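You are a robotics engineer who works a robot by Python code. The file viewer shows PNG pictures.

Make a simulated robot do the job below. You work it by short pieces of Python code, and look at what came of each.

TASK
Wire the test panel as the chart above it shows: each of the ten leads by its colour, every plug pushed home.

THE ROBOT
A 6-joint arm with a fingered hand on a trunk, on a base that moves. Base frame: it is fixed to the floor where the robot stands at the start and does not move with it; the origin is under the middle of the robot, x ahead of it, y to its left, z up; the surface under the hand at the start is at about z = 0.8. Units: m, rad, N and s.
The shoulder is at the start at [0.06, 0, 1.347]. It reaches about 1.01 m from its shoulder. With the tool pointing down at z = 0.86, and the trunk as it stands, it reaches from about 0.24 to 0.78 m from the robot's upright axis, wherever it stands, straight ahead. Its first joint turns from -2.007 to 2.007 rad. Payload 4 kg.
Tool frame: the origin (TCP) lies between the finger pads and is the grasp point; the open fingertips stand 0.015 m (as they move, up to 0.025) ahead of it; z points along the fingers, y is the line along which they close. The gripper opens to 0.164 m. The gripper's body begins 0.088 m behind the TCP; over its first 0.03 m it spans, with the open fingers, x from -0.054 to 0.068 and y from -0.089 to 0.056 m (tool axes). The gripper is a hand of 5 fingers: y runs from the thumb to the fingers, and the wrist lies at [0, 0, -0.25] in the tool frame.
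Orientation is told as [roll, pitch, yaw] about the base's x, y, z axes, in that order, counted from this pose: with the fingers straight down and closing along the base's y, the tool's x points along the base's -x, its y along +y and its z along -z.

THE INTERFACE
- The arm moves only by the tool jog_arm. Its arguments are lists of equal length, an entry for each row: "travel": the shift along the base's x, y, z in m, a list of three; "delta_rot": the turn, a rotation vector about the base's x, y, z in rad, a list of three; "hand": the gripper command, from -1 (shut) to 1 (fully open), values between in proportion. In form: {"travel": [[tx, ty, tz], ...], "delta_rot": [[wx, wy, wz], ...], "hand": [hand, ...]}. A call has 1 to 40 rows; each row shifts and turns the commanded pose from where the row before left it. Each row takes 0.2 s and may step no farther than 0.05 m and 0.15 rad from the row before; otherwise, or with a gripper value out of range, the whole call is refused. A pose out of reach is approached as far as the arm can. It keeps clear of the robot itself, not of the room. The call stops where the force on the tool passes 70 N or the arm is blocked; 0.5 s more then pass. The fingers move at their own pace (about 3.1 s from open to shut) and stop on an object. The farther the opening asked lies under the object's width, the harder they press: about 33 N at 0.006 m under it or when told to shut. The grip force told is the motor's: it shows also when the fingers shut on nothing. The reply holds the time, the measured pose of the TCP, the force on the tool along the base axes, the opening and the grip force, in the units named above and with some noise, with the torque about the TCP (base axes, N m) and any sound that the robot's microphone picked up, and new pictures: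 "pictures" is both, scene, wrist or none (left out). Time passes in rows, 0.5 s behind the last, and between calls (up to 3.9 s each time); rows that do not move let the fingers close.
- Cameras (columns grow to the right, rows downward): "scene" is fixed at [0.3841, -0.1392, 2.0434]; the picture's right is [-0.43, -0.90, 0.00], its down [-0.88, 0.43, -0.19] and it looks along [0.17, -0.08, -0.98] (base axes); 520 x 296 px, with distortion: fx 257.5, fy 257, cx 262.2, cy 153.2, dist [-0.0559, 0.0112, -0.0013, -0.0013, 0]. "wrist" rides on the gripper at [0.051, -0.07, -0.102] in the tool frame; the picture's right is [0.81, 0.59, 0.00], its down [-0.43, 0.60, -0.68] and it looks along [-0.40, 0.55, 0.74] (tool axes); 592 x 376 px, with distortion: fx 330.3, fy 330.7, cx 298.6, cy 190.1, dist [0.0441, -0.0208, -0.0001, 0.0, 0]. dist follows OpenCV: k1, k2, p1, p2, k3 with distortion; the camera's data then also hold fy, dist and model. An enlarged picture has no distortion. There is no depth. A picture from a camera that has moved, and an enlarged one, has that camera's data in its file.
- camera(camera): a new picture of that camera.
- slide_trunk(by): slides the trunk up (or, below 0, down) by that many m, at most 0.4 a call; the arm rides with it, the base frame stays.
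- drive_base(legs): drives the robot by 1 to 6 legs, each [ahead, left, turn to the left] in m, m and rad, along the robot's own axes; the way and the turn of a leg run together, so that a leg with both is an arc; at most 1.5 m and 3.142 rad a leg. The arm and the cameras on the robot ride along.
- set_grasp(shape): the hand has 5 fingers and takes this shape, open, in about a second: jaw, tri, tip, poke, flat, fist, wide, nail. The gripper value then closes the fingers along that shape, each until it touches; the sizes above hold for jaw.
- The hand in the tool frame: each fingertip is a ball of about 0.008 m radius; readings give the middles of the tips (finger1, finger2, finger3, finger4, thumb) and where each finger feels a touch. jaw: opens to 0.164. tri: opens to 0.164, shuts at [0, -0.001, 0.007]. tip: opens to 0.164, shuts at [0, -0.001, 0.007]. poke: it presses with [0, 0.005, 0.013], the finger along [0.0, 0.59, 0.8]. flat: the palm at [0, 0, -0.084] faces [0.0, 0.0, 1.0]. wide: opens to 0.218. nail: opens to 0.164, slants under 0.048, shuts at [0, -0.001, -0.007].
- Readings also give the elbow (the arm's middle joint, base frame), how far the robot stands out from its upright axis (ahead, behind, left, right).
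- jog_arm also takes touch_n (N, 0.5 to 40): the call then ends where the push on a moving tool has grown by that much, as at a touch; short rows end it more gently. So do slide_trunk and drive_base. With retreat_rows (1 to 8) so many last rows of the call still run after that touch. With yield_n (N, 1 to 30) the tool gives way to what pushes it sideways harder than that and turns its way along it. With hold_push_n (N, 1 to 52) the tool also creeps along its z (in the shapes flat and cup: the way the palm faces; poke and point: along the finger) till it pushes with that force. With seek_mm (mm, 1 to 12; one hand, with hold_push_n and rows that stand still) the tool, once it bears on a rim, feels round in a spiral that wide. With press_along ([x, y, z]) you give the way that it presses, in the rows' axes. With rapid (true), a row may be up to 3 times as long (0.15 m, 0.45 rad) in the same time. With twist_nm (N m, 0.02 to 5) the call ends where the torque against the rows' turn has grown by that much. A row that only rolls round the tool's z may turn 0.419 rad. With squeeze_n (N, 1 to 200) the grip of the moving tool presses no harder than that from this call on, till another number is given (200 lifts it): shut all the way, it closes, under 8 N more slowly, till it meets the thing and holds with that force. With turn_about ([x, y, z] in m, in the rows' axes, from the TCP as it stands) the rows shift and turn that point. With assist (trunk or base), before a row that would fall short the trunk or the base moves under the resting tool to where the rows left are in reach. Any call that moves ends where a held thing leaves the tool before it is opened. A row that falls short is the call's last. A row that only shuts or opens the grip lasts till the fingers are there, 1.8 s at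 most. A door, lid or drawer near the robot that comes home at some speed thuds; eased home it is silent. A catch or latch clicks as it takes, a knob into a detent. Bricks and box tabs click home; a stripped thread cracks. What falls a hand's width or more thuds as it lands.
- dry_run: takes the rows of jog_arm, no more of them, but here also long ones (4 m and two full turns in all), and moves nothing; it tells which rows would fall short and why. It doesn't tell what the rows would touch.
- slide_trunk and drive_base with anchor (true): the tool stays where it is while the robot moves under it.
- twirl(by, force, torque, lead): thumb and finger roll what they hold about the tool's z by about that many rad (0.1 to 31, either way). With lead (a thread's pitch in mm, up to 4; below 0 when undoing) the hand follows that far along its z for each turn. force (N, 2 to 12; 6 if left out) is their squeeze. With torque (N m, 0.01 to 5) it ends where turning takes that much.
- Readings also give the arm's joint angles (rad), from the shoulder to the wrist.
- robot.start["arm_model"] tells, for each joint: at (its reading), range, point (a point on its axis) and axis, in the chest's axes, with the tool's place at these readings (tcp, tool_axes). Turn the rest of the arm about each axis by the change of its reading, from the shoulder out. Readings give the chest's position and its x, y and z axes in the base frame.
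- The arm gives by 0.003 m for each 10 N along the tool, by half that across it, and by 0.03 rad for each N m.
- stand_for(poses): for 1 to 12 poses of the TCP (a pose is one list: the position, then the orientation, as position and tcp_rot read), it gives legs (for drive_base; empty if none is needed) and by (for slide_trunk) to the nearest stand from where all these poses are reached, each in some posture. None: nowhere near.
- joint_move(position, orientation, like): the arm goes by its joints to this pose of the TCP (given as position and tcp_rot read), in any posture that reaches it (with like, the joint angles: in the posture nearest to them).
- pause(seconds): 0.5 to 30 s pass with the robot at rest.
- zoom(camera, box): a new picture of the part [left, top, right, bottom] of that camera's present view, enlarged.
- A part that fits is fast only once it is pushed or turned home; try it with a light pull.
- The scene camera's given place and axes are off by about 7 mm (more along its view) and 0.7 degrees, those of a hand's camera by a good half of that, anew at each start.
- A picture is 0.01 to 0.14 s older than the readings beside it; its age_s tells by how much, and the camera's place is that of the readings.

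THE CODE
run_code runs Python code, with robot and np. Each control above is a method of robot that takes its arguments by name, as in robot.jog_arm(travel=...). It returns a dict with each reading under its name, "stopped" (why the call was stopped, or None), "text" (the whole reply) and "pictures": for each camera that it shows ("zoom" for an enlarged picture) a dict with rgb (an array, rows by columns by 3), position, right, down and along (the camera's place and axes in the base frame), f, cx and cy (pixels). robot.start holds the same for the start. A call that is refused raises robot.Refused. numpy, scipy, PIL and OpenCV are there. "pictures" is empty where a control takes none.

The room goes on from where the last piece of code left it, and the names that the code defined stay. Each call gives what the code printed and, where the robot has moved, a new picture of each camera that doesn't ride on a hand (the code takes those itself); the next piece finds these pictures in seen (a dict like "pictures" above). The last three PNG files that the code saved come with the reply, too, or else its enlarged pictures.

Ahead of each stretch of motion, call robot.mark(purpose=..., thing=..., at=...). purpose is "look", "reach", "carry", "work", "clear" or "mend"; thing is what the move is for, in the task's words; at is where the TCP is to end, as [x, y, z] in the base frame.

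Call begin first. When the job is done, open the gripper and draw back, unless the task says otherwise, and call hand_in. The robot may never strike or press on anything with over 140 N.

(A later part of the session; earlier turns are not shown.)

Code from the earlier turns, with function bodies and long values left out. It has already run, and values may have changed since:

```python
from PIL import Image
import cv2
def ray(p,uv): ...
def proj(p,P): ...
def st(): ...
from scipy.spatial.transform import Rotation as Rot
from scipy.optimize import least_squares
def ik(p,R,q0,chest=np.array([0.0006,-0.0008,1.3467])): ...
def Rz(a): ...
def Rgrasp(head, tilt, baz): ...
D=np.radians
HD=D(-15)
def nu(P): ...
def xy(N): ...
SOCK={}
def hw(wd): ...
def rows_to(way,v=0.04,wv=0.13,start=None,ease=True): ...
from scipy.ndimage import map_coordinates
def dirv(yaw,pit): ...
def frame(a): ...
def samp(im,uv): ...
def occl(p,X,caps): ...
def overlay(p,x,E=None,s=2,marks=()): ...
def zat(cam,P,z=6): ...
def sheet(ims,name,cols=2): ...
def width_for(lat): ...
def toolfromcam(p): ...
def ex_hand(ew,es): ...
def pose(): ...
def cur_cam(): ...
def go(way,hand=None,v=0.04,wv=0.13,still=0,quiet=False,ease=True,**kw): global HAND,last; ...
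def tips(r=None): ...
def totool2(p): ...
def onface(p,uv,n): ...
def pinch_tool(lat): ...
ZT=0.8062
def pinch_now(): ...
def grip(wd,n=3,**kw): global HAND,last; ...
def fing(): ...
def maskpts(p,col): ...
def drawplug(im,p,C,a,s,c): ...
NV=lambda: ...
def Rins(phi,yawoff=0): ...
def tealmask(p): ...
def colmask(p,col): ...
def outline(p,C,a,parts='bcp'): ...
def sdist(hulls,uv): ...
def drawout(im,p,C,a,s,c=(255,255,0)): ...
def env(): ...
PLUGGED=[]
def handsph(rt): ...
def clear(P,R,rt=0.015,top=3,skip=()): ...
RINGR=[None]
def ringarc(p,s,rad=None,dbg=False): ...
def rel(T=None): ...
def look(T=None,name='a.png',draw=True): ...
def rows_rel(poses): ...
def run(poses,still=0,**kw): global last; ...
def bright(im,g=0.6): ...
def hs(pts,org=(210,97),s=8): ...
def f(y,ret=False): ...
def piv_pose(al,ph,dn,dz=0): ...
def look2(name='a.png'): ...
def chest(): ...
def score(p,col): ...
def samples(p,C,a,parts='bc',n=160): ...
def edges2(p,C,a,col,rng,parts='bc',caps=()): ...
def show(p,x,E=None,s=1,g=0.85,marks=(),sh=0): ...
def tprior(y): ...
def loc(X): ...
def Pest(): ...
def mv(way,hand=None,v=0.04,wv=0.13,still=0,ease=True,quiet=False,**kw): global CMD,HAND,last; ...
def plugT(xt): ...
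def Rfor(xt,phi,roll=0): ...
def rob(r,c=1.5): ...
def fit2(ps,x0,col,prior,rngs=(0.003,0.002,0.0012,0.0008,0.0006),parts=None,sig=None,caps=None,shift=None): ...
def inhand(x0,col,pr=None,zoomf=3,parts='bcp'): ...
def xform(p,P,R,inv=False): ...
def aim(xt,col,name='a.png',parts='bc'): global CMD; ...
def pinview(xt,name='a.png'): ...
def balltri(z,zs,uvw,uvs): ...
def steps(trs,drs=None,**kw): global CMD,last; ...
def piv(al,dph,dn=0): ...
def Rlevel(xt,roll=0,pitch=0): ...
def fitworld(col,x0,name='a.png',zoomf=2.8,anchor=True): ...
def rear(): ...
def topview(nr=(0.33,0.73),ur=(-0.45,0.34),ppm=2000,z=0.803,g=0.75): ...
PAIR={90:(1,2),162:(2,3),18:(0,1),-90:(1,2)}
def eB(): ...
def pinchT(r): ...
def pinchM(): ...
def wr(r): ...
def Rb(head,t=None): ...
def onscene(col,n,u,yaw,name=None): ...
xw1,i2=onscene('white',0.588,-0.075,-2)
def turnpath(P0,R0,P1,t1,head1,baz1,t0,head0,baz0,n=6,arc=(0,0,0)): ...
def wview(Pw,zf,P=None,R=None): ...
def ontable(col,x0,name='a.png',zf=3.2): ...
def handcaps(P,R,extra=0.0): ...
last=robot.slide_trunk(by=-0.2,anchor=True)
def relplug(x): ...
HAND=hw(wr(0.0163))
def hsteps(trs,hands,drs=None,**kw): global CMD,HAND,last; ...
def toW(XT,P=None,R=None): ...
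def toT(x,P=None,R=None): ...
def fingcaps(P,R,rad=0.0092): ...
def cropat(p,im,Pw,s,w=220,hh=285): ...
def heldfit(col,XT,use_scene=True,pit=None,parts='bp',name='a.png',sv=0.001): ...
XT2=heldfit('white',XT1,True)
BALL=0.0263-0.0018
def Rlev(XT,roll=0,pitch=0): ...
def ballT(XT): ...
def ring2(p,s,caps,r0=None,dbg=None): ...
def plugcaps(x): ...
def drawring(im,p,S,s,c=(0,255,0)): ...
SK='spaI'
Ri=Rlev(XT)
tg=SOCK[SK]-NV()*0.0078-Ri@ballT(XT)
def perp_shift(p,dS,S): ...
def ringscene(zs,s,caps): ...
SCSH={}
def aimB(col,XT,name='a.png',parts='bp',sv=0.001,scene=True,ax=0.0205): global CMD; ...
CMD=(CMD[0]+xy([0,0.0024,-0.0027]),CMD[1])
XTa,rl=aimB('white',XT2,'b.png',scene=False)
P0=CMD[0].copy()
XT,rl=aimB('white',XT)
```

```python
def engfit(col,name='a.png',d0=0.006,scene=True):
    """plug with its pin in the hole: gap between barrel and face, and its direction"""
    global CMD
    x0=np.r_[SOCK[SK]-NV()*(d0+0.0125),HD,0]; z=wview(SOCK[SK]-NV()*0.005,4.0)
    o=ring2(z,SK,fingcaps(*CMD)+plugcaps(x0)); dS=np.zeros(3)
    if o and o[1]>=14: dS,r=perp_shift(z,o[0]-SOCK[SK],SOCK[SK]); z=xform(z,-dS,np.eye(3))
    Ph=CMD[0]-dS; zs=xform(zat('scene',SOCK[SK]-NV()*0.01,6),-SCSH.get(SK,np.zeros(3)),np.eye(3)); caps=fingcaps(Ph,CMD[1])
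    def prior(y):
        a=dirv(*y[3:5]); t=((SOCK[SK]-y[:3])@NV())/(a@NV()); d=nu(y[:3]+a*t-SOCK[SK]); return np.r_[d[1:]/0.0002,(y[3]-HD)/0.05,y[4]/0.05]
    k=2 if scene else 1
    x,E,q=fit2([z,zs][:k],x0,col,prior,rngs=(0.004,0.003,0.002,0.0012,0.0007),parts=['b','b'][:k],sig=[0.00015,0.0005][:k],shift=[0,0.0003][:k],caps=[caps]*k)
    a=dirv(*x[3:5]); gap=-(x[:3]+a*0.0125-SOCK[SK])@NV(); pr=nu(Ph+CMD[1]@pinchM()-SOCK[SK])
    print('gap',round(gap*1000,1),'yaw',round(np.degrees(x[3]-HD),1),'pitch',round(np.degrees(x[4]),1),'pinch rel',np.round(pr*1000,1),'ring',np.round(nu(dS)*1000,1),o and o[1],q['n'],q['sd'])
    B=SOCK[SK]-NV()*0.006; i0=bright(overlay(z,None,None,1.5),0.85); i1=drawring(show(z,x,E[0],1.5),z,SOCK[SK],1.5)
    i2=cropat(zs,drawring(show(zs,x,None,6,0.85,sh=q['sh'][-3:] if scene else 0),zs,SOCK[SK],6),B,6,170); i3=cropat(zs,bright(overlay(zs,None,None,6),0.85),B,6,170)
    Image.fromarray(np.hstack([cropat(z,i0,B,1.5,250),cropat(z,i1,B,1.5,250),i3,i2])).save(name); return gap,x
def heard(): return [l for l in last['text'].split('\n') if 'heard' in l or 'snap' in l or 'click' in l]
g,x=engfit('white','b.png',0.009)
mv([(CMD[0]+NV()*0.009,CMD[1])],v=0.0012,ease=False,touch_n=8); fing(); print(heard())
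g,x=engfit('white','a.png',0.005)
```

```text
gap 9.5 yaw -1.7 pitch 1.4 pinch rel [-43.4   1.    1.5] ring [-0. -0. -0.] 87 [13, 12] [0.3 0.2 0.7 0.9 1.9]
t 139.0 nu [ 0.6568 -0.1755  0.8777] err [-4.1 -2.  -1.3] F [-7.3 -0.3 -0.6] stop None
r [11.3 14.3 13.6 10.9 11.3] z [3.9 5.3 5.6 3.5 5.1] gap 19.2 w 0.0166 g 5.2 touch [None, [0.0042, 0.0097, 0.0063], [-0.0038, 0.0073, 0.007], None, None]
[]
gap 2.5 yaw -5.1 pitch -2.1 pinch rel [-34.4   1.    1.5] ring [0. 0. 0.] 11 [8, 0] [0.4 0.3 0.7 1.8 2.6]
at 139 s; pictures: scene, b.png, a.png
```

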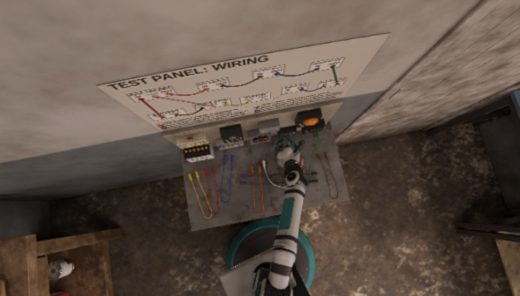

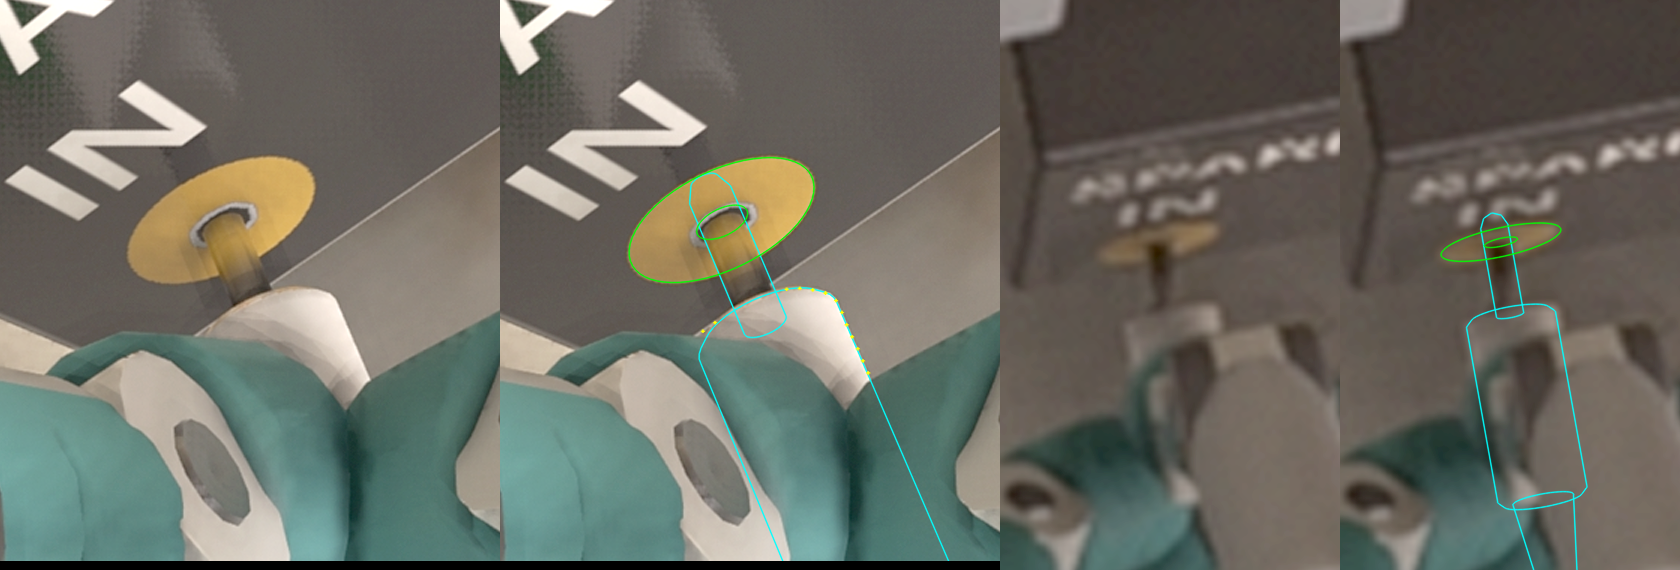

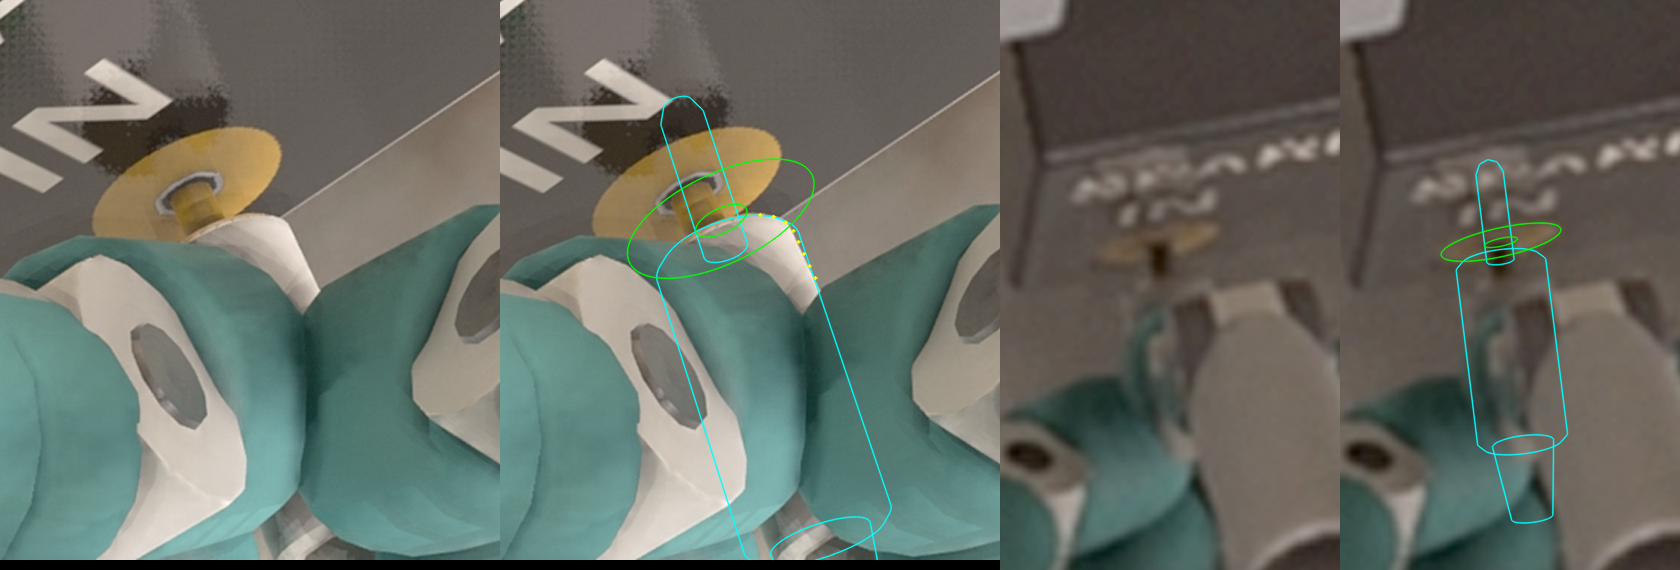

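```python
def engfit(col,name='a.png',d0=0.006,scene=True):
    """plug with its pin in the hole: gap between barrel and face, and its direction"""
    Pe=Pest()[0]; Re=CMD[1]
    x0=np.r_[SOCK[SK]-NV()*(d0+0.0125),HD,0]; z=wview(SOCK[SK]-NV()*0.005,4.0,Pe,Re)
    o=ring2(z,SK,fingcaps(Pe,Re)+plugcaps(x0)); dS=np.zeros(3)
    if o and o[1]>=14: dS,r=perp_shift(z,o[0]-SOCK[SK],SOCK[SK]); z=xform(z,-dS,np.eye(3))
    Ph=Pe-dS; zs=xform(zat('scene',SOCK[SK]-NV()*0.01,6),-SCSH.get(SK,np.zeros(3)),np.eye(3)); caps=fingcaps(Ph,Re)
    def prior(y):
        a=dirv(*y[3:5]); t=((SOCK[SK]-y[:3])@NV())/(a@NV()); d=nu(y[:3]+a*t-SOCK[SK]); return np.r_[d[1:]/0.0002,(y[3]-HD)/0.05,y[4]/0.05]
    k=2 if scene else 1
    x,E,q=fit2([z,zs][:k],x0,col,prior,rngs=(0.004,0.003,0.002,0.0012,0.0007),parts=['b','b'][:k],sig=[0.00015,0.0005][:k],shift=[0,0.0003][:k],caps=[caps]*k)
    a=dirv(*x[3:5]); gap=-(x[:3]+a*0.0125-SOCK[SK])@NV(); pr=nu(Ph+Re@pinchM()-SOCK[SK])
    print('gap',round(gap*1000,1),'yaw',round(np.degrees(x[3]-HD),1),'pitch',round(np.degrees(x[4]),1),'pinch rel',np.round(pr*1000,1),'ring',np.round(nu(dS)*1000,1),o and o[1],q['n'],q['sd'])
    B=SOCK[SK]-NV()*0.006; i0=bright(overlay(z,None,None,1.5),0.85); i1=drawring(show(z,x,E[0],1.5),z,SOCK[SK],1.5)
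    i2=cropat(zs,drawring(show(zs,x,None,6,0.85,sh=q['sh'][-3:] if scene else 0),zs,SOCK[SK],6),B,6,170); i3=cropat(zs,bright(overlay(zs,None,None,6),0.85),B,6,170)
    Image.fromarray(np.hstack([cropat(z,i0,B,1.5,250),cropat(z,i1,B,1.5,250),i3,i2])).save(name); return gap,x
mv([(CMD[0]+NV()*0.011,CMD[1])],v=0.0018,ease=False,touch_n=12); fing(); print(heard())
g,x=engfit('white','a.png',0.002)
```

```text
t 140.7 nu [ 0.6652 -0.1757  0.8788] err [-6.6 -2.3 -0.1] F [-13.1   0.6   1.1] stop None
r [11.2 14.7 14.6 10.1 11.3] z [4.2 4.8 5.1 3.7 5.1] gap 18.3 w 0.0166 g 4.6 touch [None, [0.0054, 0.01, 0.007], [-0.0058, 0.0089, 0.0072], None, None]
['heard: snap']
gap 0.9 yaw 5.0 pitch 1.4 pinch rel [-30.1  -0.3   1.5] ring [-1.1 -0.8 -0.8] 27 [8, 0] [0.3 0.2 0.6 1.1 2.6]
at 141 s; pictures: scene, a.png
```

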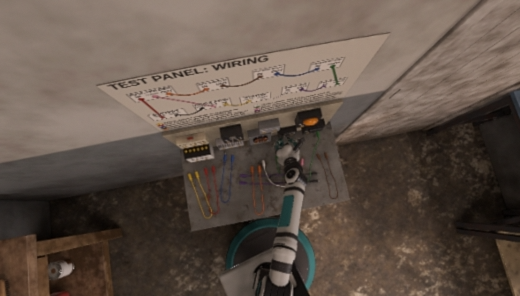

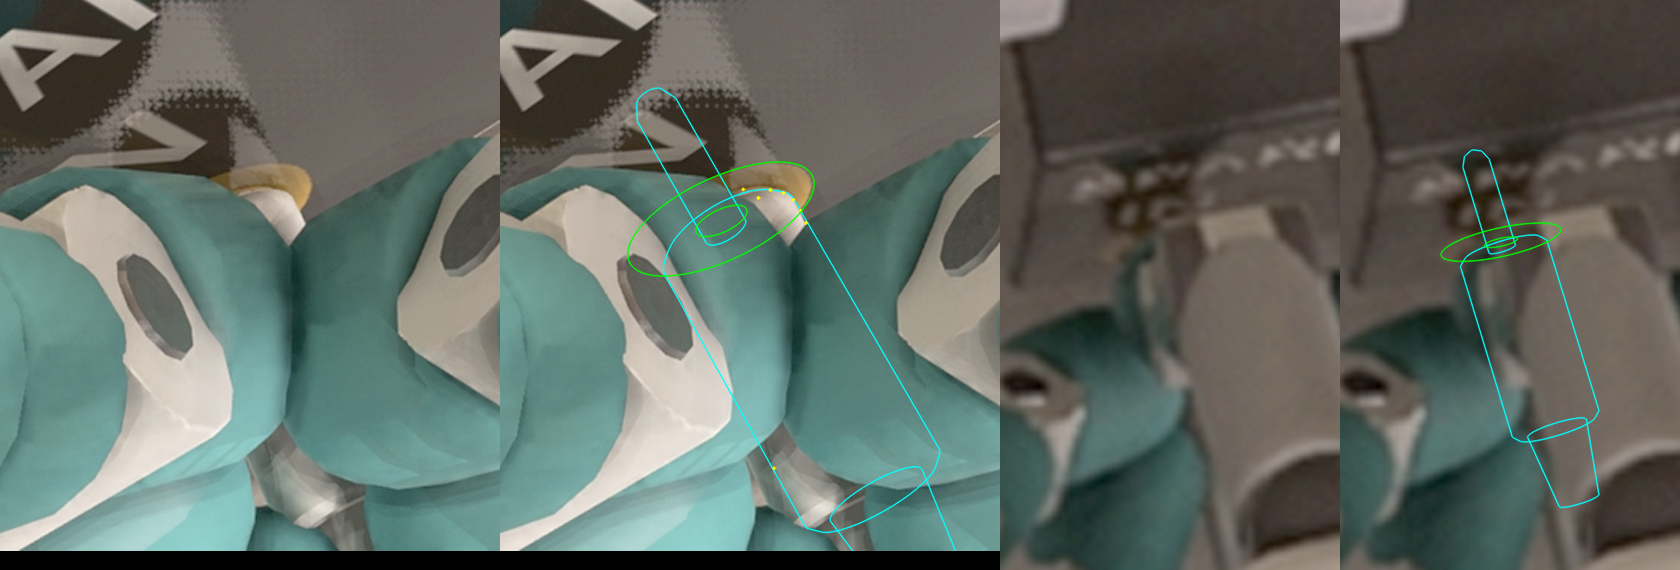

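```python
mv([(CMD[0]+NV()*0.002,CMD[1])],v=0.002,ease=False); print(heard())
mv([(CMD[0]-NV()*0.012,CMD[1])],v=0.003,ease=False); fing(); print(heard())
g,x=engfit('white','b.png',0.0)
```

```text
t 141.3 nu [ 0.6676 -0.1754  0.8784] err [-6.3 -1.9 -0.5] F [-15.4  -0.1   2.4] stop None
[]
t 142.5 nu [ 0.6628 -0.1743  0.8785] err [ 0.9 -0.8 -0.5] F [ 2.8 -2.2  1.2] stop None
r [12.  13.5 12.6 10.8 12.5] z [3.9 4.5 6.4 4.4 4.7] gap 18.9 w 0.0162 g 5.0 touch [None, [0.0072, 0.0061, 0.006], [-0.0051, 0.0074, 0.0057], None, None]
[]
gap 0.6 yaw 1.0 pitch -0.1 pinch rel [-31.2   0.5   2.3] ring [-0.6 -0.4 -0.5] 38 [8, 1] [0.3 0.3 0.6 1.9 2.7]
at 142 s; pictures: scene, b.png
```

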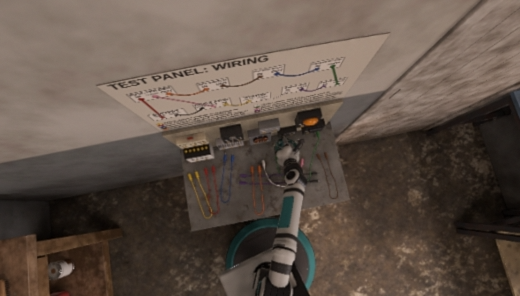

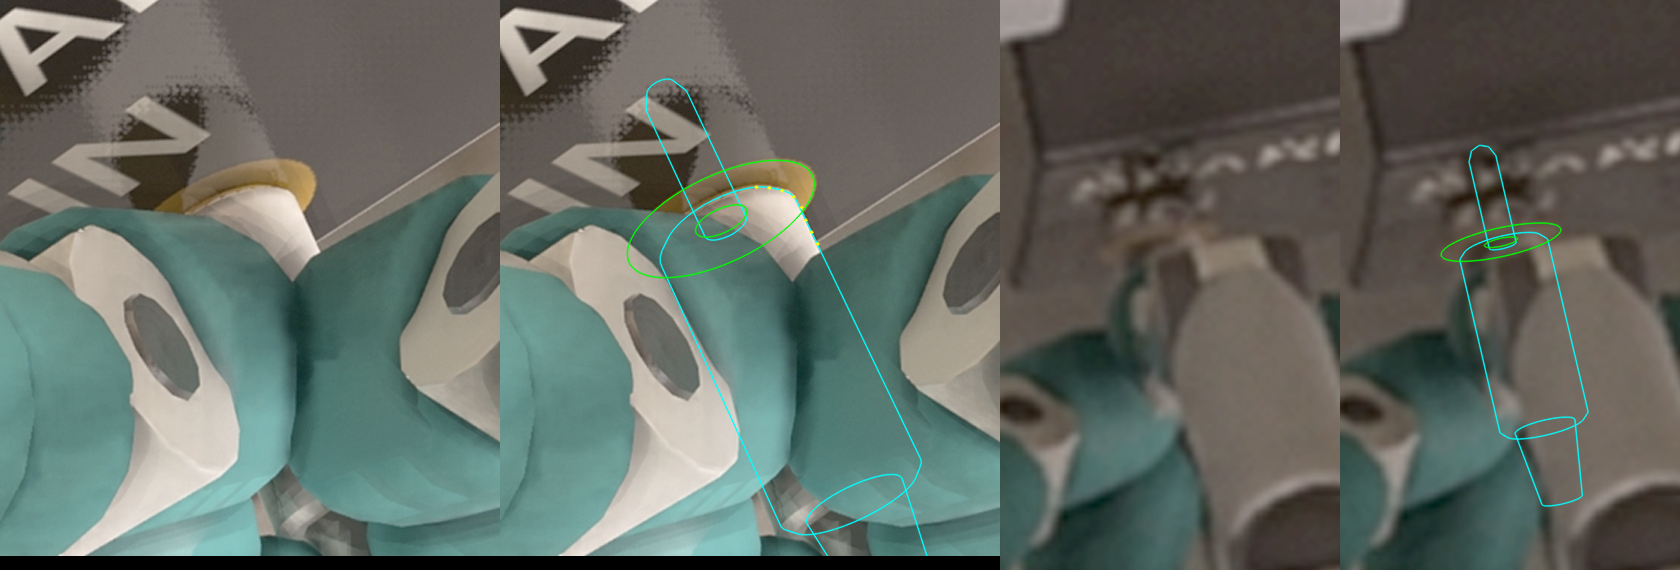

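```python
PLUGGED.append('spaI'); XTW=XT2.copy()
for s in ['staP','staC','regO','regE','coilI','lampE','lampI','keyO','keyI']:
    R=Rlev(XTW); print(s,clear(SOCK[s]-NV()*0.030-R@np.array([0,0.0102,0.0054]),R,0.0113,2))
def prepick(x,hgt=0.045):
    a=dirv(x[3],0); R=Rb(x[3]); return x[:3]-a*0.0313-R@pinchT(0.022)+[0,0,hgt],R
def hmv(way,hands,v=0.04,wv=0.13,pre=None,still=0,**kw):
    """as mv, with the gripper value changing along the way; pre: leading rows (travel, hand)"""
    global CMD,HAND,last
    P0=CMD[0]+(np.sum([p[0] for p in pre],0) if pre else 0)
    tr,dr,ps=rows_to(way,v,wv,start=(P0,CMD[1])); n=len(tr)
    hs=[hands[min(i,len(hands)-1)] for i in range(n)]
    if pre: tr=[list(map(float,p[0])) for p in pre]+tr; dr=[[0,0,0]]*len(pre)+dr; hs=[p[1] for p in pre]+hs
    tr+=[[0,0,0]]*still; dr+=[[0,0,0]]*still; hs+=[hs[-1]]*still
    last=robot.jog_arm(travel=tr,delta_rot=dr,hand=hs,**kw); HAND=hs[-1]; E=Pest()
    CMD=E if last['stopped'] else (0.5*ps[-1][0]+0.5*E[0], Rot.from_matrix([ps[-1][1],E[1]]).mean([0.7,0.3]).as_matrix())
    print('t',last['time_s'],'nu',nu(E[0]),'err',np.round(nu(E[0]-ps[-1][0])*1000,1),'F',np.round(nu(last['contact_force']),1),'stop',last['stopped'],heard(),'q',last['joint angles']); return last
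def letgo(): 
    return [(-NV()*0.001,hw(0.024)),(-NV()*0.005+[0,0,0.002],hw(0.028)),(-NV()*0.008+[0,0,0.008],hw(0.03))]
pp,Rp=prepick(xw1)
robot.mark(purpose='clear',thing='white lead, first plug',at=list(CMD[0]-NV()*0.035+[0,0,0.025]))
P1=CMD[0]-NV()*0.04+[0,0,0.025]
hmv([(P1,CMD[1])],[hw(0.04)],v=0.02,pre=letgo())
robot.mark(purpose='reach',thing='white lead, second plug',at=list(pp-[0,0,0.045]))
hmv([(pp,Rp)],[hw(0.06)],v=0.03,still=1)
xg,im=ontable('white',xw1)
Image.fromarray(topview((0.33,0.73),(-0.40,0.15),2400)).save('b.png')
```

```text
staP [(1.5, 'coils', 'f5.1'), (5.9, 'sta', 'f5.0')]
staC [(1.5, 'coils', 'f5.1'), (5.9, 'sta', 'f5.0')]
regO [(-1.5, 'fins', 'f5.1'), (5.9, 'reg', 'f5.0')]
regE [(-1.5, 'fins', 'f5.1'), (5.9, 'reg', 'f5.0')]
coilI [(-1.7, 'cyl', 'f5.1'), (5.9, 'coil', 'f5.0')]
lampE [(-10.3, 'dome', 'f5.1'), (5.9, 'lamp', 'f5.0')]
lampI [(-10.5, 'dome', 'f5.1'), (5.9, 'lamp', 'f5.0')]
keyO [(5.9, 'key', 'f5.0'), (6.4, 'keyk', 'f5.2')]
keyI [(5.9, 'key', 'f5.0'), (7.9, 'keyk', 'f5.2')]
t 144.1 nu [ 0.6196 -0.1738  0.9034] err [-2.3 -0.3 -0.6] F [-0.3  0.3 -0.3] stop None [] q [0.717, -0.042, 0.0, 1.997, 0.792, 0.49, 2.108]
t 145.7 nu [ 0.5631 -0.0744  0.8696] err [-0.2 -0.4  0.6] F [0.3 0.1 0.9] stop None [] q [0.49, -0.244, 0.0, 2.239, 0.354, 0.387, 2.688]
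white nu [ 0.5856 -0.0722  0.8064] d [-1.3  3.1 -0.1] yaw -14.5 pitch -1.0 [22] 0.78 [0.2 0.2 0.4 0.9 1.7]
at 146 s; pictures: scene, a.png, b.png
```

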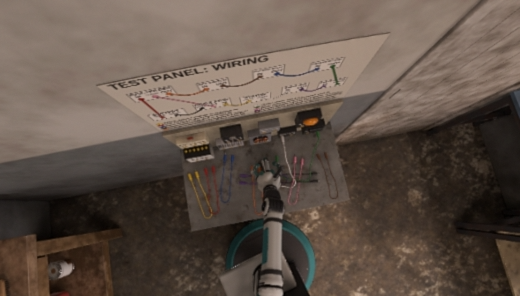

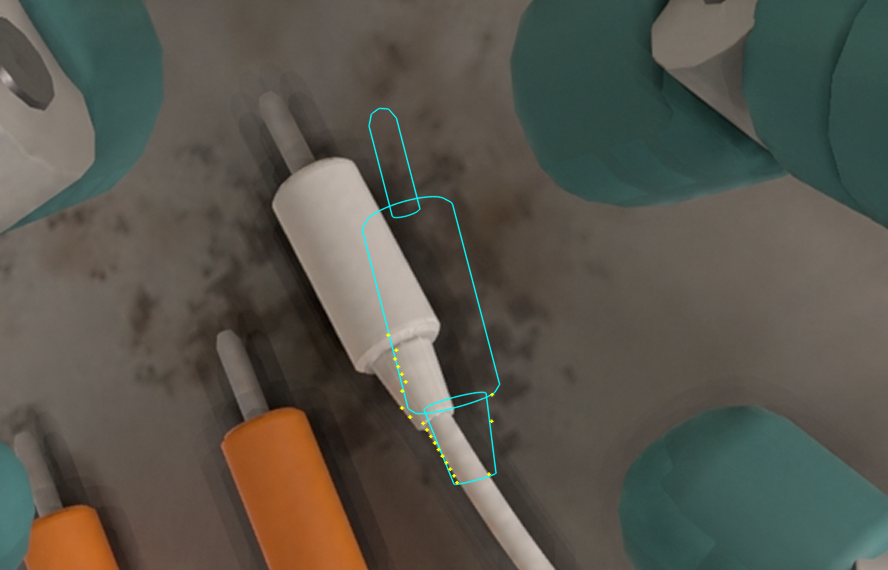

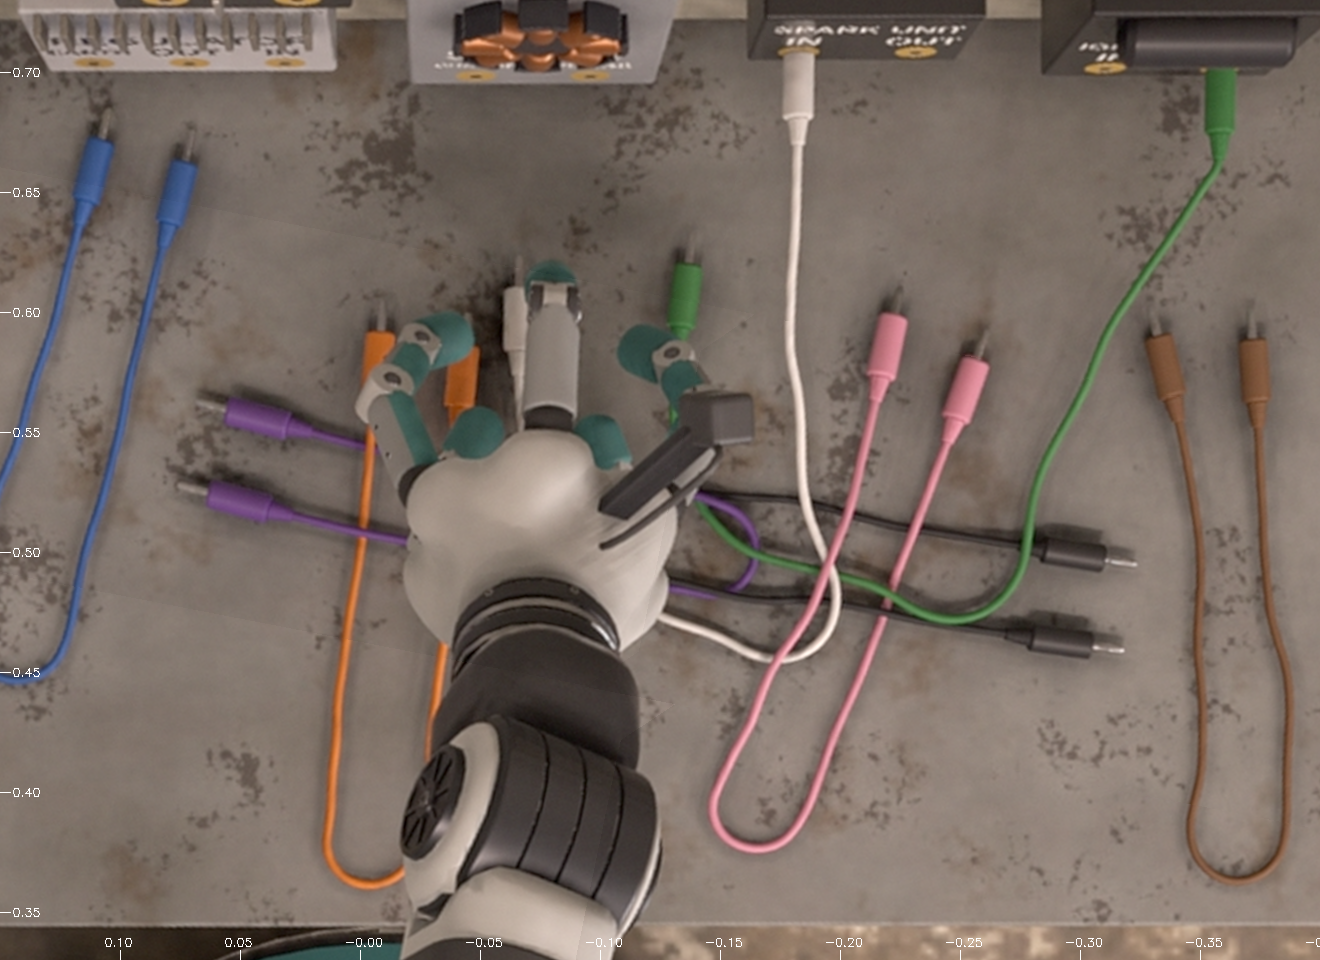

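```python
def coarse(p,col,x0,rng=0.02,dyaw=30,zc=None,res=0.0005):
    zc=ZT if zc is None else zc
    if 'sc'+col not in p: p['sc'+col]=score(p,col).astype(np.float32)
    S=p['sc'+col]; best=(-9,None); m=int((rng+0.035)/res); g=np.arange(-m,m+1)*res
    k=int(0.03/res); gt=np.arange(-k,k+1)*res; A,B=np.meshgrid(gt,gt[np.abs(gt)<0.0115],indexing='ij')
    T=(((np.abs(A)<0.013)&(np.abs(B)<0.006))|((A<0)&(A>-0.0225)&(np.abs(B)<0.004+(A+0.0125)*0.13))|((A<0)&(np.abs(B)<0.002))).astype(np.float32)[gt<0.019]
    for yw in x0[3]+D(np.arange(-dyaw,dyaw+1,3)):
        a=dirv(yw,0); l=frame(a)[0]; A,B=np.meshgrid(g,g,indexing='ij'); X=np.r_[x0[:2],zc]+A[...,None]*a+B[...,None]*l
        uv=proj(p,X.reshape(-1,3)); O=map_coordinates(S,[uv[:,1],uv[:,0]],order=1,mode='nearest').reshape(A.shape).astype(np.float32)
        M=cv2.matchTemplate(O,T-T.mean(),cv2.TM_CCORR)/T.size*cv2.matchTemplate(O,T,cv2.TM_CCOEFF_NORMED).clip(0,1)**2
        ii,jj=np.mgrid[:M.shape[0],:M.shape[1]]; da,db=g[ii+k],g[jj+T.shape[1]//2]; M[np.hypot(da,db)>rng]=-9
        i=np.unravel_index(M.argmax(),M.shape)
        if M[i]>best[0]: best=(M[i],np.r_[np.r_[x0[:2],zc]+a*da[i]+l*db[i],yw,0])
    return best[1]
def ontable(col,x0,name='a.png',zf=3.2,rng=0.015,dyaw=30):
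    x1=x0
    if rng: x1=coarse(wview(x0[:3],2.2),col,x0,rng,dyaw)
    z=wview(x1[:3],zf)
    x,E,q=fit2([z],x1,col,tprior,rngs=(0.003,0.002,0.0012,0.0008),caps=[fingcaps(*CMD)])
    print(col,'nu',np.round(nu(x[:3]),4),'d',np.round(nu(x[:3]-x0[:3])*1000,1),'yaw',round(np.degrees(x[3]-HD),1),'pitch',round(np.degrees(x[4]),1),q['n'],q['med'],q['sd'])
    im=show(z,x,E[0],1.5,None)
    if name: Image.fromarray(im).save(name)
    return x,im
def onscene(col,n,u,yaw,name=None,rng=0.015,dyaw=30):
    x0=np.r_[xy([n,u,ZT]),HD+D(yaw),0]; zs=zat('scene',x0[:3],6)
    if rng: x0=coarse(zs,col,x0,rng,dyaw)
    x,E,q=fit2([zs],x0,col,tprior,rngs=(0.003,0.002,0.0012,0.0008),sig=[0.0004])
    print(col,'nu',np.round(nu(x[:3]),4),'yaw',round(np.degrees(x[3]-HD),1),q['n'],q['med'],q['sd'])
    im=cropat(zs,show(zs,x,None,4),x[:3],4,250,250)
    if name: Image.fromarray(im).save(name)
    return x,im
xg,i1=ontable('white',xw1,None); xo2,i2=ontable('orange',np.r_[xy([0.574,-0.042,ZT]),HD,0],None); sheet([i1,i2],'a.png')
```

```text
white nu [ 0.5958 -0.0664  0.807 ] d [8.9 9.  0.5] yaw -0.4 pitch -2.8 [72] 0.57 [0.2 0.1 0.4 0.5 1.5]
orange nu [ 0.5725 -0.0433  0.8071] d [-1.5 -1.3  0.9] yaw -5.0 pitch -3.5 [58] 0.59 [0.1 0.1 0.4 0.7 1.5]
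at 146 s; pictures: a.png
```

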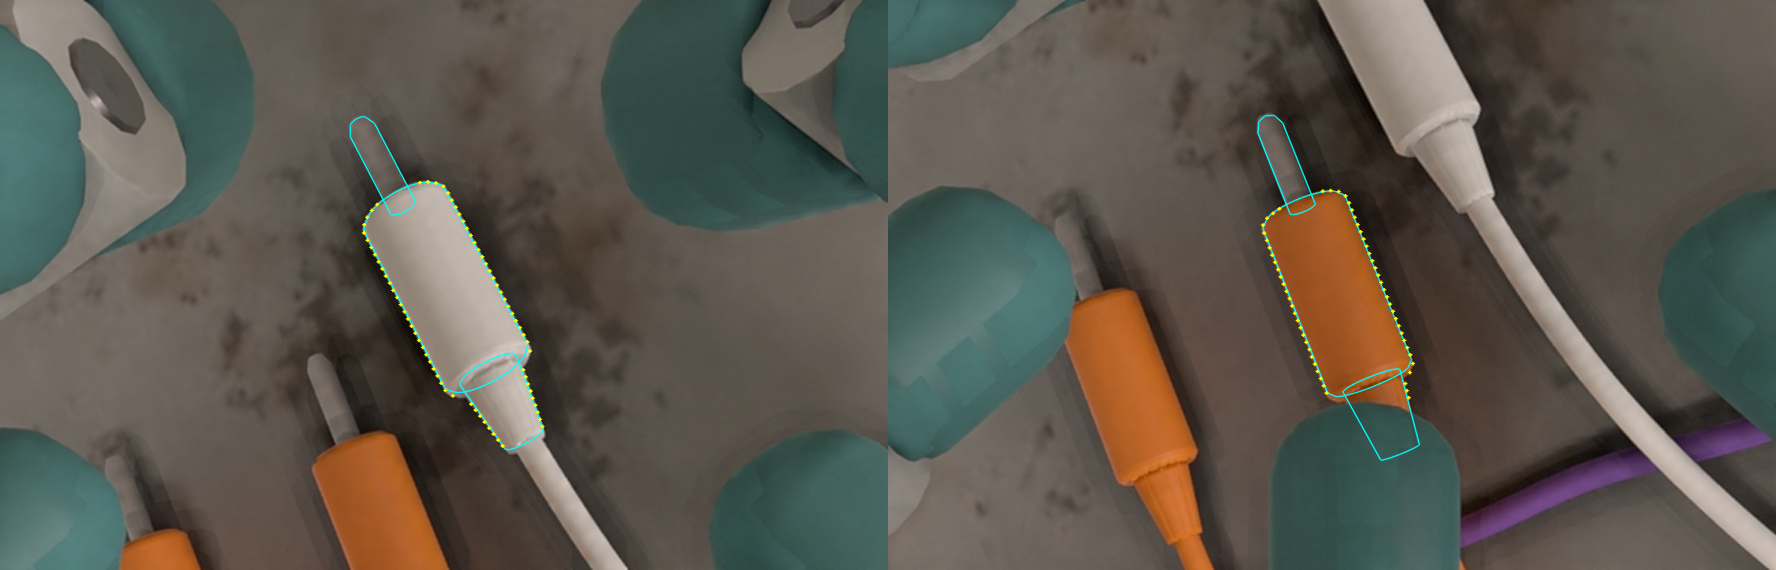

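```python
xb1,i1=onscene('blue',0.66,0.11,-14); xb2,i2=onscene('blue',0.652,0.076,-14)
def prepick(x,hgt=0.045,back=0.01,yo=0):
    a=dirv(x[3],0); R=Rb(x[3]+yo); return x[:3]-a*(0.0213+back)-R@pinchT(0.022)+[0,0,hgt],R
BAZ=162; pp,Rp=prepick(xb1,0.045,0.025)
W=[(CMD[0]+(pp-CMD[0])*0.5+xy([-0.01,0,0.012]),Rgrasp((xw1[3]+xb1[3])/2,D(45),126)),(pp,Rp)]
print([clear(P,R,0.038) for P,R in W])
def dry(W,start=None,v=0.04,wv=0.13):
    tr,dr,ps=rows_to(W,v,wv,start=start or CMD); r=robot.dry_run(travel=tr,delta_rot=dr,hand=[0]*len(tr)); t=r['text'].split('\n')[0]
    q=np.array(last['joint angles']); Q=[]
    for P,R in ps: q,e=ik(P,R,q,chest()); Q.append(q)
    Q=np.array(Q); print(len(tr),'rows:',t,'| q min',np.round(Q.min(0),2),'max',np.round(Q.max(0),2)); return t.startswith('every')
if dry(W):
    robot.mark(purpose='reach',thing='blue lead, first plug',at=list(prepick(xb1,0,0)[0]))
    hmv(W,[hw(0.06)],v=0.035,still=1)
    xg,im=ontable('blue',xb1)
```

```text
blue nu [0.6581 0.1109 0.8065] yaw -14.4 [76] 0.32 [0.2 0.1 0.4 0.4 1.7]
blue nu [0.6489 0.0761 0.8065] yaw -14.7 [74] 0.28 [0.2 0.1 0.4 0.4 1.7]
[[(38.9, 'table', 'f3.1'), (58.3, 'fins', 'f5.1'), (69.3, 'reg', 'f5.1')], [(9.7, 'bat', 'f5.0'), (17.8, 'fins', 'f1.1'), (28.8, 'reg', 'f1.1')]]
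11 rows: would fall short: row 6 (row 6: joint 6 at its end (1 is at the shoulder); short by 0.013 m and 0.052 rad; another posture of the arm reaches the last pose; with assist the robot looks for a place from which the rows are in reach) | q min [-0.11 -0.25  0.    2.01 -0.79  0.38  2.75] max [ 0.45 -0.01  0.    2.23  0.25  0.61  3.11]
at 146 s; pictures: scene, 626_zoom.png, 628_zoom.png
```

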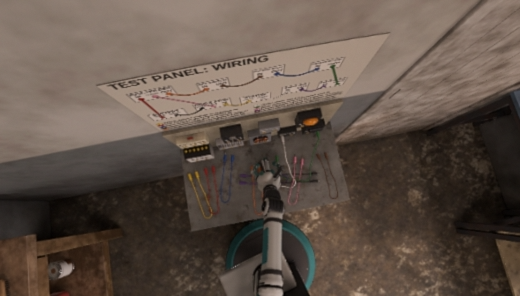

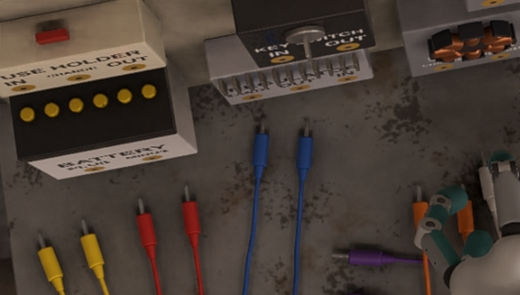

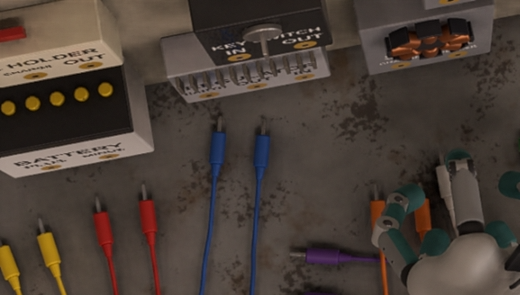

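```python
W=[(CMD[0]+(pp-CMD[0])*0.45+xy([0.0,0,0.012]),Rgrasp(HD-D(2),D(45),155)),(pp,Rp)]
if dry(W):
    robot.mark(purpose='reach',thing='blue lead, first plug',at=list(prepick(xb1,0,0)[0]))
    hmv(W,[hw(0.06)],v=0.035,still=1)
    xg,im=ontable('blue',xb1)
```

```text
14 rows: every row is in reach | q min [-0.11 -0.24  0.    2.01 -0.79  0.38  2.13] max [ 0.47 -0.01  0.    2.23  0.31  0.61  3.04]
t 148.9 nu [0.6218 0.1202 0.8681] err [ 1.1 -0.3 -0.9] F [-0.1 -0.  -0.1] stop None [] q [-0.105, -0.01, 0.0, 2.004, -0.761, 0.611, 3.005]
blue nu [0.6575 0.1101 0.8069] d [-0.6 -0.7  0.4] yaw -15.7 pitch -2.1 [72] 0.5 [0.1 0.2 0.4 0.5 1.5]
at 149 s; pictures: scene, a.png
```

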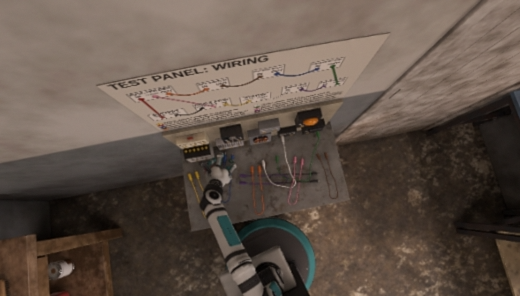

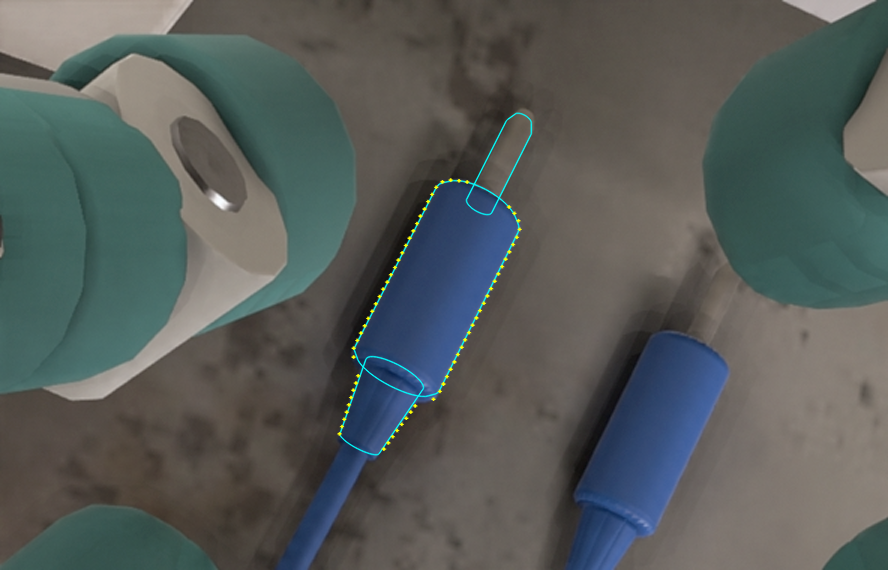

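```python
def XT0():
    a=-eB()*np.cos(D(50.5))+np.array([0,0,np.sin(D(50.5))]); return np.r_[pinchM()+a*0.0205,a]
def pick(col,x,yo=0,back=0.021,lat=0.0,via=None,r0=0.022,name='a.png'):
    global XT,CMD
    a=dirv(x[3],0); l=frame(a)[0]; R=Rb(x[3]+yo); pp=x[:3]-a*back+l*lat; pp[2]=0.8085; tcp=pp-R@pinchT(r0)
    W=[(tcp+v,R) for v in (via or [np.array([0,0,0.016])-a*0.002])]+[(tcp+[0,0,0.005],R)]
    tr,dr,ps=rows_to(W,0.005,0.05,start=CMD,ease=False); tr+=[[0,0,-0.0025]]*2+[[0,0,-0.002]]*3; dr+=[[0,0,0]]*5
    hsteps(tr,[hw(wr(r0))]*len(tr),dr,touch_n=3.5)
    pz=(CMD[0]+CMD[1]@pinchM()); print('pinch z',round(pz[2],4),'rel',relplug(x))
    if not last['stopped'] or pz[2]>0.8112: print('NOT DOWN AS PLANNED'); return False
    return closeB(col,name)
def closeB(col,name='a.png'):
    global XT
    hsteps([[0,0,-0.0012],[0,0,-0.0014],[0,0,0]],[hw(wr(0.019)),hw(wr(0.015)),hw(wr(0.015))],squeeze_n=5); fing()
    t=last.get('touch'); i,j=PAIR[BAZ]
    if not t or t[i] is None or t[j] is None: print('NO HOLD'); return False
    XT=heldfit(col,XT0(),False,name=name); return True
print(ik(*prepick(xg,0.002,0,D(3)),np.array(last['joint angles']),chest()))
ok=pick('blue',xg,D(3))
```

```text
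(array([-0.0683,  0.0787,  0.    ,  2.0193, -0.8709,  0.4959,  3.0941]), np.float64(2.553493424763843e-16))
t 151.3 nu [0.6467 0.1136 0.8374] F [-0.3 -0.1 -0.2] stop None
pinch z 0.8204 rel [-20.2   0.1  13.5]
NOT DOWN AS PLANNED
at 151 s; pictures: scene
```

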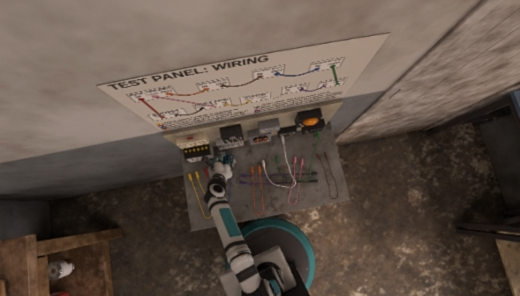

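```python
print(last['text'])
q0=np.array(last['joint angles'])
for cz in (0.824,0.78,0.74,0.70):
    ch=np.array([0,0,cz]); print('chest',cz)
    for nm,x,yo in [('b1',xg,3),('b1',xg,0),('b2',xb2,0),('r1',np.r_[xy([0.612,0.212,ZT]),HD,0],0),('r2',np.r_[xy([0.615,0.175,ZT]),HD,0],0),('y1',np.r_[xy([0.6,0.293,ZT]),HD+D(10),0],0),('o1',np.r_[xy([0.579,-0.007,ZT]),HD-D(4),0],0)]:
        print('  ',nm,yo,np.round(ik(*prepick(x,0.002,0,D(yo)),q0,ch)[0],2),np.round(ik(*prepick(x,0.045,0.01,D(yo)),q0,ch)[0],2))
    for s in ('bat+','bat-','regE','regI','fusI','keyI','flaO','lampI'):
        R=Rb(HD,50.5); print('  ',s,np.round(ik(SOCK[s]-NV()*0.05-R@pinchT(0.013),R,q0,ch)[0],2))
```

```text
time_s: 151.3
position: [0.655, -0.0514, 0.8377]
tcp_rot: [-0.297, 0.725, 2.246]
contact_force: [-0.3, 0.0, -0.2]
ft_torque: [0.04, 0.0, -0.01]
width: 0.0272
grasp_force: 0.1
shape: jaw
fingertips: [[0.0194, -0.0069, 0.0075], [0.0135, 0.0166, 0.0067], [-0.0135, 0.0177, 0.0053], [-0.0212, -0.0068, 0.0067], [-0.0002, -0.0225, 0.007]]
joint angles: [-0.061, 0.066, 0.0, 1.997, -0.789, 0.511, 3.002]
elbow: [0.1224, 0.0053, 1.1725]
out of reach, approached as far as the arm can: row 10 (row 10: joint 6 at its end (1 is at the shoulder); short by 0.006 m and 0.017 rad)
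joints allow a turn about the tool's z of: [0.0, -5.934]
trunk travel left (down, up): [-0.353, 0.637]
robot x, y, heading: [-0.0009, 0.0006, -0.001]
stands out: [0.687, 0.308, 0.308, 0.308]
chest position: [0.0015, 0.0009, 0.8239]
chest axes: [[1.0, 0.0, -0.001], [0.0, 1.0, -0.0009], [0.001, 0.0009, 1.0]]
chest 0.824
   b1 3 [-0.07  0.08  0.    2.01 -0.87  0.5   3.1 ] [-0.08  0.01  0.    1.98 -0.75  0.58  2.96]
   b1 0 [-0.09  0.1   0.    2.   -0.9   0.55  3.17] [-0.1   0.03  0.    1.96 -0.79  0.62  3.04]
   b2 0 [-0.01  0.04  0.    2.06 -0.87  0.48  3.08] [-0.02 -0.03  0.    2.03 -0.74  0.56  2.94]
   r1 0 [-0.24  0.02  0.    2.09 -0.86  0.46  3.06] [-0.26 -0.05  0.    2.05 -0.73  0.54  2.91]
   r2 0 [-0.16 -0.01  0.    2.13 -0.8   0.4   2.95] [-0.17 -0.09  0.    2.09 -0.66  0.49  2.79]
   y1 0 [-0.35  0.07  0.    2.03 -0.8   0.42  2.95] [-0.36 -0.    0.    2.   -0.67  0.5   2.81]
   o1 0 [ 0.28 -0.21  0.    2.32 -0.12  0.25  2.04] [ 0.28 -0.29  0.    2.28 -0.09  0.37  2.  ]
   bat+ [-0.3   0.04  0.    2.04 -1.03  0.49  3.23]
   bat- [-0.2  -0.03  0.    2.1  -0.99  0.41  3.14]
   regE [ 0.03 -0.04  0.    2.08 -0.65  0.29  2.66]
   regI [ 0.22 -0.07  0.    2.11 -0.12  0.22  2.02]
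   fusI [-0.27  0.01  0.    1.63 -0.58  0.78  2.67]
   keyI [ 0.13 -0.17  0.    1.86 -0.17  0.59  2.11]
   flaO [ 0.62 -0.08  0.    1.73  0.44  0.7   1.3 ]
   lampI [0.85 0.07 0.   1.6  0.65 0.8  0.99]
chest 0.78
   b1 3 [-0.07  0.04  0.    1.95 -0.74  0.57  2.94] [-0.08 -0.02  0.    1.9  -0.65  0.66  2.84]
   b1 0 [-0.09  0.05  0.    1.94 -0.78  0.62  3.02] [-0.1  -0.01  0.    1.89 -0.69  0.7   2.92]
   b2 0 [-0.01 -0.01  0.    2.   -0.73  0.55  2.92] [-0.02 -0.06  0.    1.95 -0.64  0.64  2.81]
   r1 0 [-0.24 -0.03  0.    2.02 -0.71  0.54  2.89] [-0.26 -0.08  0.    1.97 -0.62  0.63  2.79]
   r2 0 [-0.16 -0.06  0.    2.06 -0.65  0.49  2.77] [-0.17 -0.12  0.    2.01 -0.55  0.58  2.67]
   y1 0 [-0.35  0.02  0.    1.97 -0.65  0.5   2.79] [-0.36 -0.04  0.    1.92 -0.57  0.59  2.69]
   o1 0 [ 0.28 -0.26  0.    2.25 -0.08  0.37  1.99] [ 0.28 -0.33  0.    2.2  -0.07  0.49  1.98]
   bat+ [-0.3  -0.01  0.    1.97 -0.87  0.56  3.05]
   bat- [-0.2  -0.07  0.    2.03 -0.81  0.49  2.93]
   regE [ 0.03 -0.08  0.    2.01 -0.48  0.38  2.48]
   regI [ 0.22 -0.11  0.    2.04 -0.08  0.33  1.98]
   fusI [-0.27  0.02  0.    1.51 -0.52  0.87  2.59]
   keyI [ 0.13 -0.17  0.    1.74 -0.15  0.7   2.08]
   flaO [ 0.62 -0.07  0.    1.61  0.4   0.8   1.36]
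   lampI [0.85 0.07 0.   1.48 0.59 0.89 1.08]
chest 0.74
   b1 3 [-0.07  0.01  0.    1.88 -0.65  0.65  2.83] [-0.08 -0.04  0.    1.82 -0.59  0.74  2.75]
   b1 0 [-0.09  0.02  0.    1.87 -0.69  0.69  2.91] [-0.1  -0.02  0.    1.81 -0.63  0.78  2.83]
   b2 0 [-0.01 -0.04  0.    1.93 -0.63  0.63  2.8 ] [-0.02 -0.08  0.    1.87 -0.57  0.72  2.72]
   r1 0 [-0.24 -0.06  0.    1.95 -0.62  0.62  2.78] [-0.26 -0.1   0.    1.89 -0.55  0.71  2.7 ]
   r2 0 [-0.16 -0.1   0.    1.99 -0.55  0.57  2.66] [-0.17 -0.14  0.    1.93 -0.48  0.67  2.58]
   y1 0 [-0.35 -0.01  0.    1.9  -0.56  0.58  2.68] [-0.36 -0.06  0.    1.84 -0.5   0.68  2.61]
   o1 0 [ 0.28 -0.29  0.    2.18 -0.07  0.48  1.97] [ 0.28 -0.34  0.    2.11 -0.06  0.59  1.96]
   bat+ [-0.3  -0.04  0.    1.9  -0.76  0.62  2.92]
   bat- [-0.2  -0.1   0.    1.96 -0.69  0.56  2.8 ]
   regE [ 0.03 -0.11  0.    1.94 -0.38  0.47  2.37]
   regI [ 0.22 -0.13  0.    1.96 -0.06  0.43  1.96]
   fusI [-0.27  0.04  0.    1.38 -0.48  0.96  2.53]
   keyI [ 0.13 -0.15  0.    1.63 -0.14  0.8   2.06]
   flaO [ 0.62 -0.05  0.    1.49  0.36  0.89  1.41]
   lampI [0.85 0.09 0.   1.36 0.55 0.97 1.15]
chest 0.7
   b1 3 [-0.07 -0.01  0.    1.81 -0.58  0.73  2.74] [-0.08 -0.05  0.    1.73 -0.53  0.82  2.68]
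   b1 0 [-0.09 -0.    0.    1.79 -0.62  0.77  2.82] [-0.1  -0.03  0.    1.72 -0.58  0.86  2.76]
   b2 0 [-0.01 -0.06  0.    1.85 -0.56  0.71  2.71] [-0.02 -0.09  0.    1.78 -0.52  0.81  2.65]
   r1 0 [-0.24 -0.08  0.    1.87 -0.55  0.7   2.69] [-0.26 -0.11  0.    1.8  -0.5   0.8   2.62]
   r2 0 [-0.16 -0.12  0.    1.91 -0.48  0.66  2.57] [-0.17 -0.15  0.    1.84 -0.43  0.76  2.51]
   y1 0 [-0.35 -0.03  0.    1.82 -0.49  0.67  2.6 ] [-0.36 -0.06  0.    1.75 -0.45  0.77  2.54]
   o1 0 [ 0.28 -0.31  0.    2.09 -0.06  0.58  1.96] [ 0.28 -0.35  0.    2.02 -0.05  0.69  1.95]
   bat+ [-0.3  -0.05  0.    1.81 -0.68  0.7   2.81]
   bat- [-0.2  -0.11  0.    1.88 -0.6   0.64  2.69]
   regE [ 0.03 -0.12  0.    1.85 -0.32  0.57  2.31]
   regI [ 0.22 -0.15  0.    1.88 -0.05  0.53  1.95]
   fusI [-0.27  0.08  0.    1.24 -0.45  1.06  2.47]
   keyI [ 0.13 -0.13  0.    1.5  -0.12  0.89  2.04]
   flaO [ 0.62 -0.02  0.    1.35  0.34  0.99  1.46]
   lampI [0.85 0.13 0.   1.22 0.52 1.07 1.21]
at 151 s; pictures: none, as the robot has not moved
```

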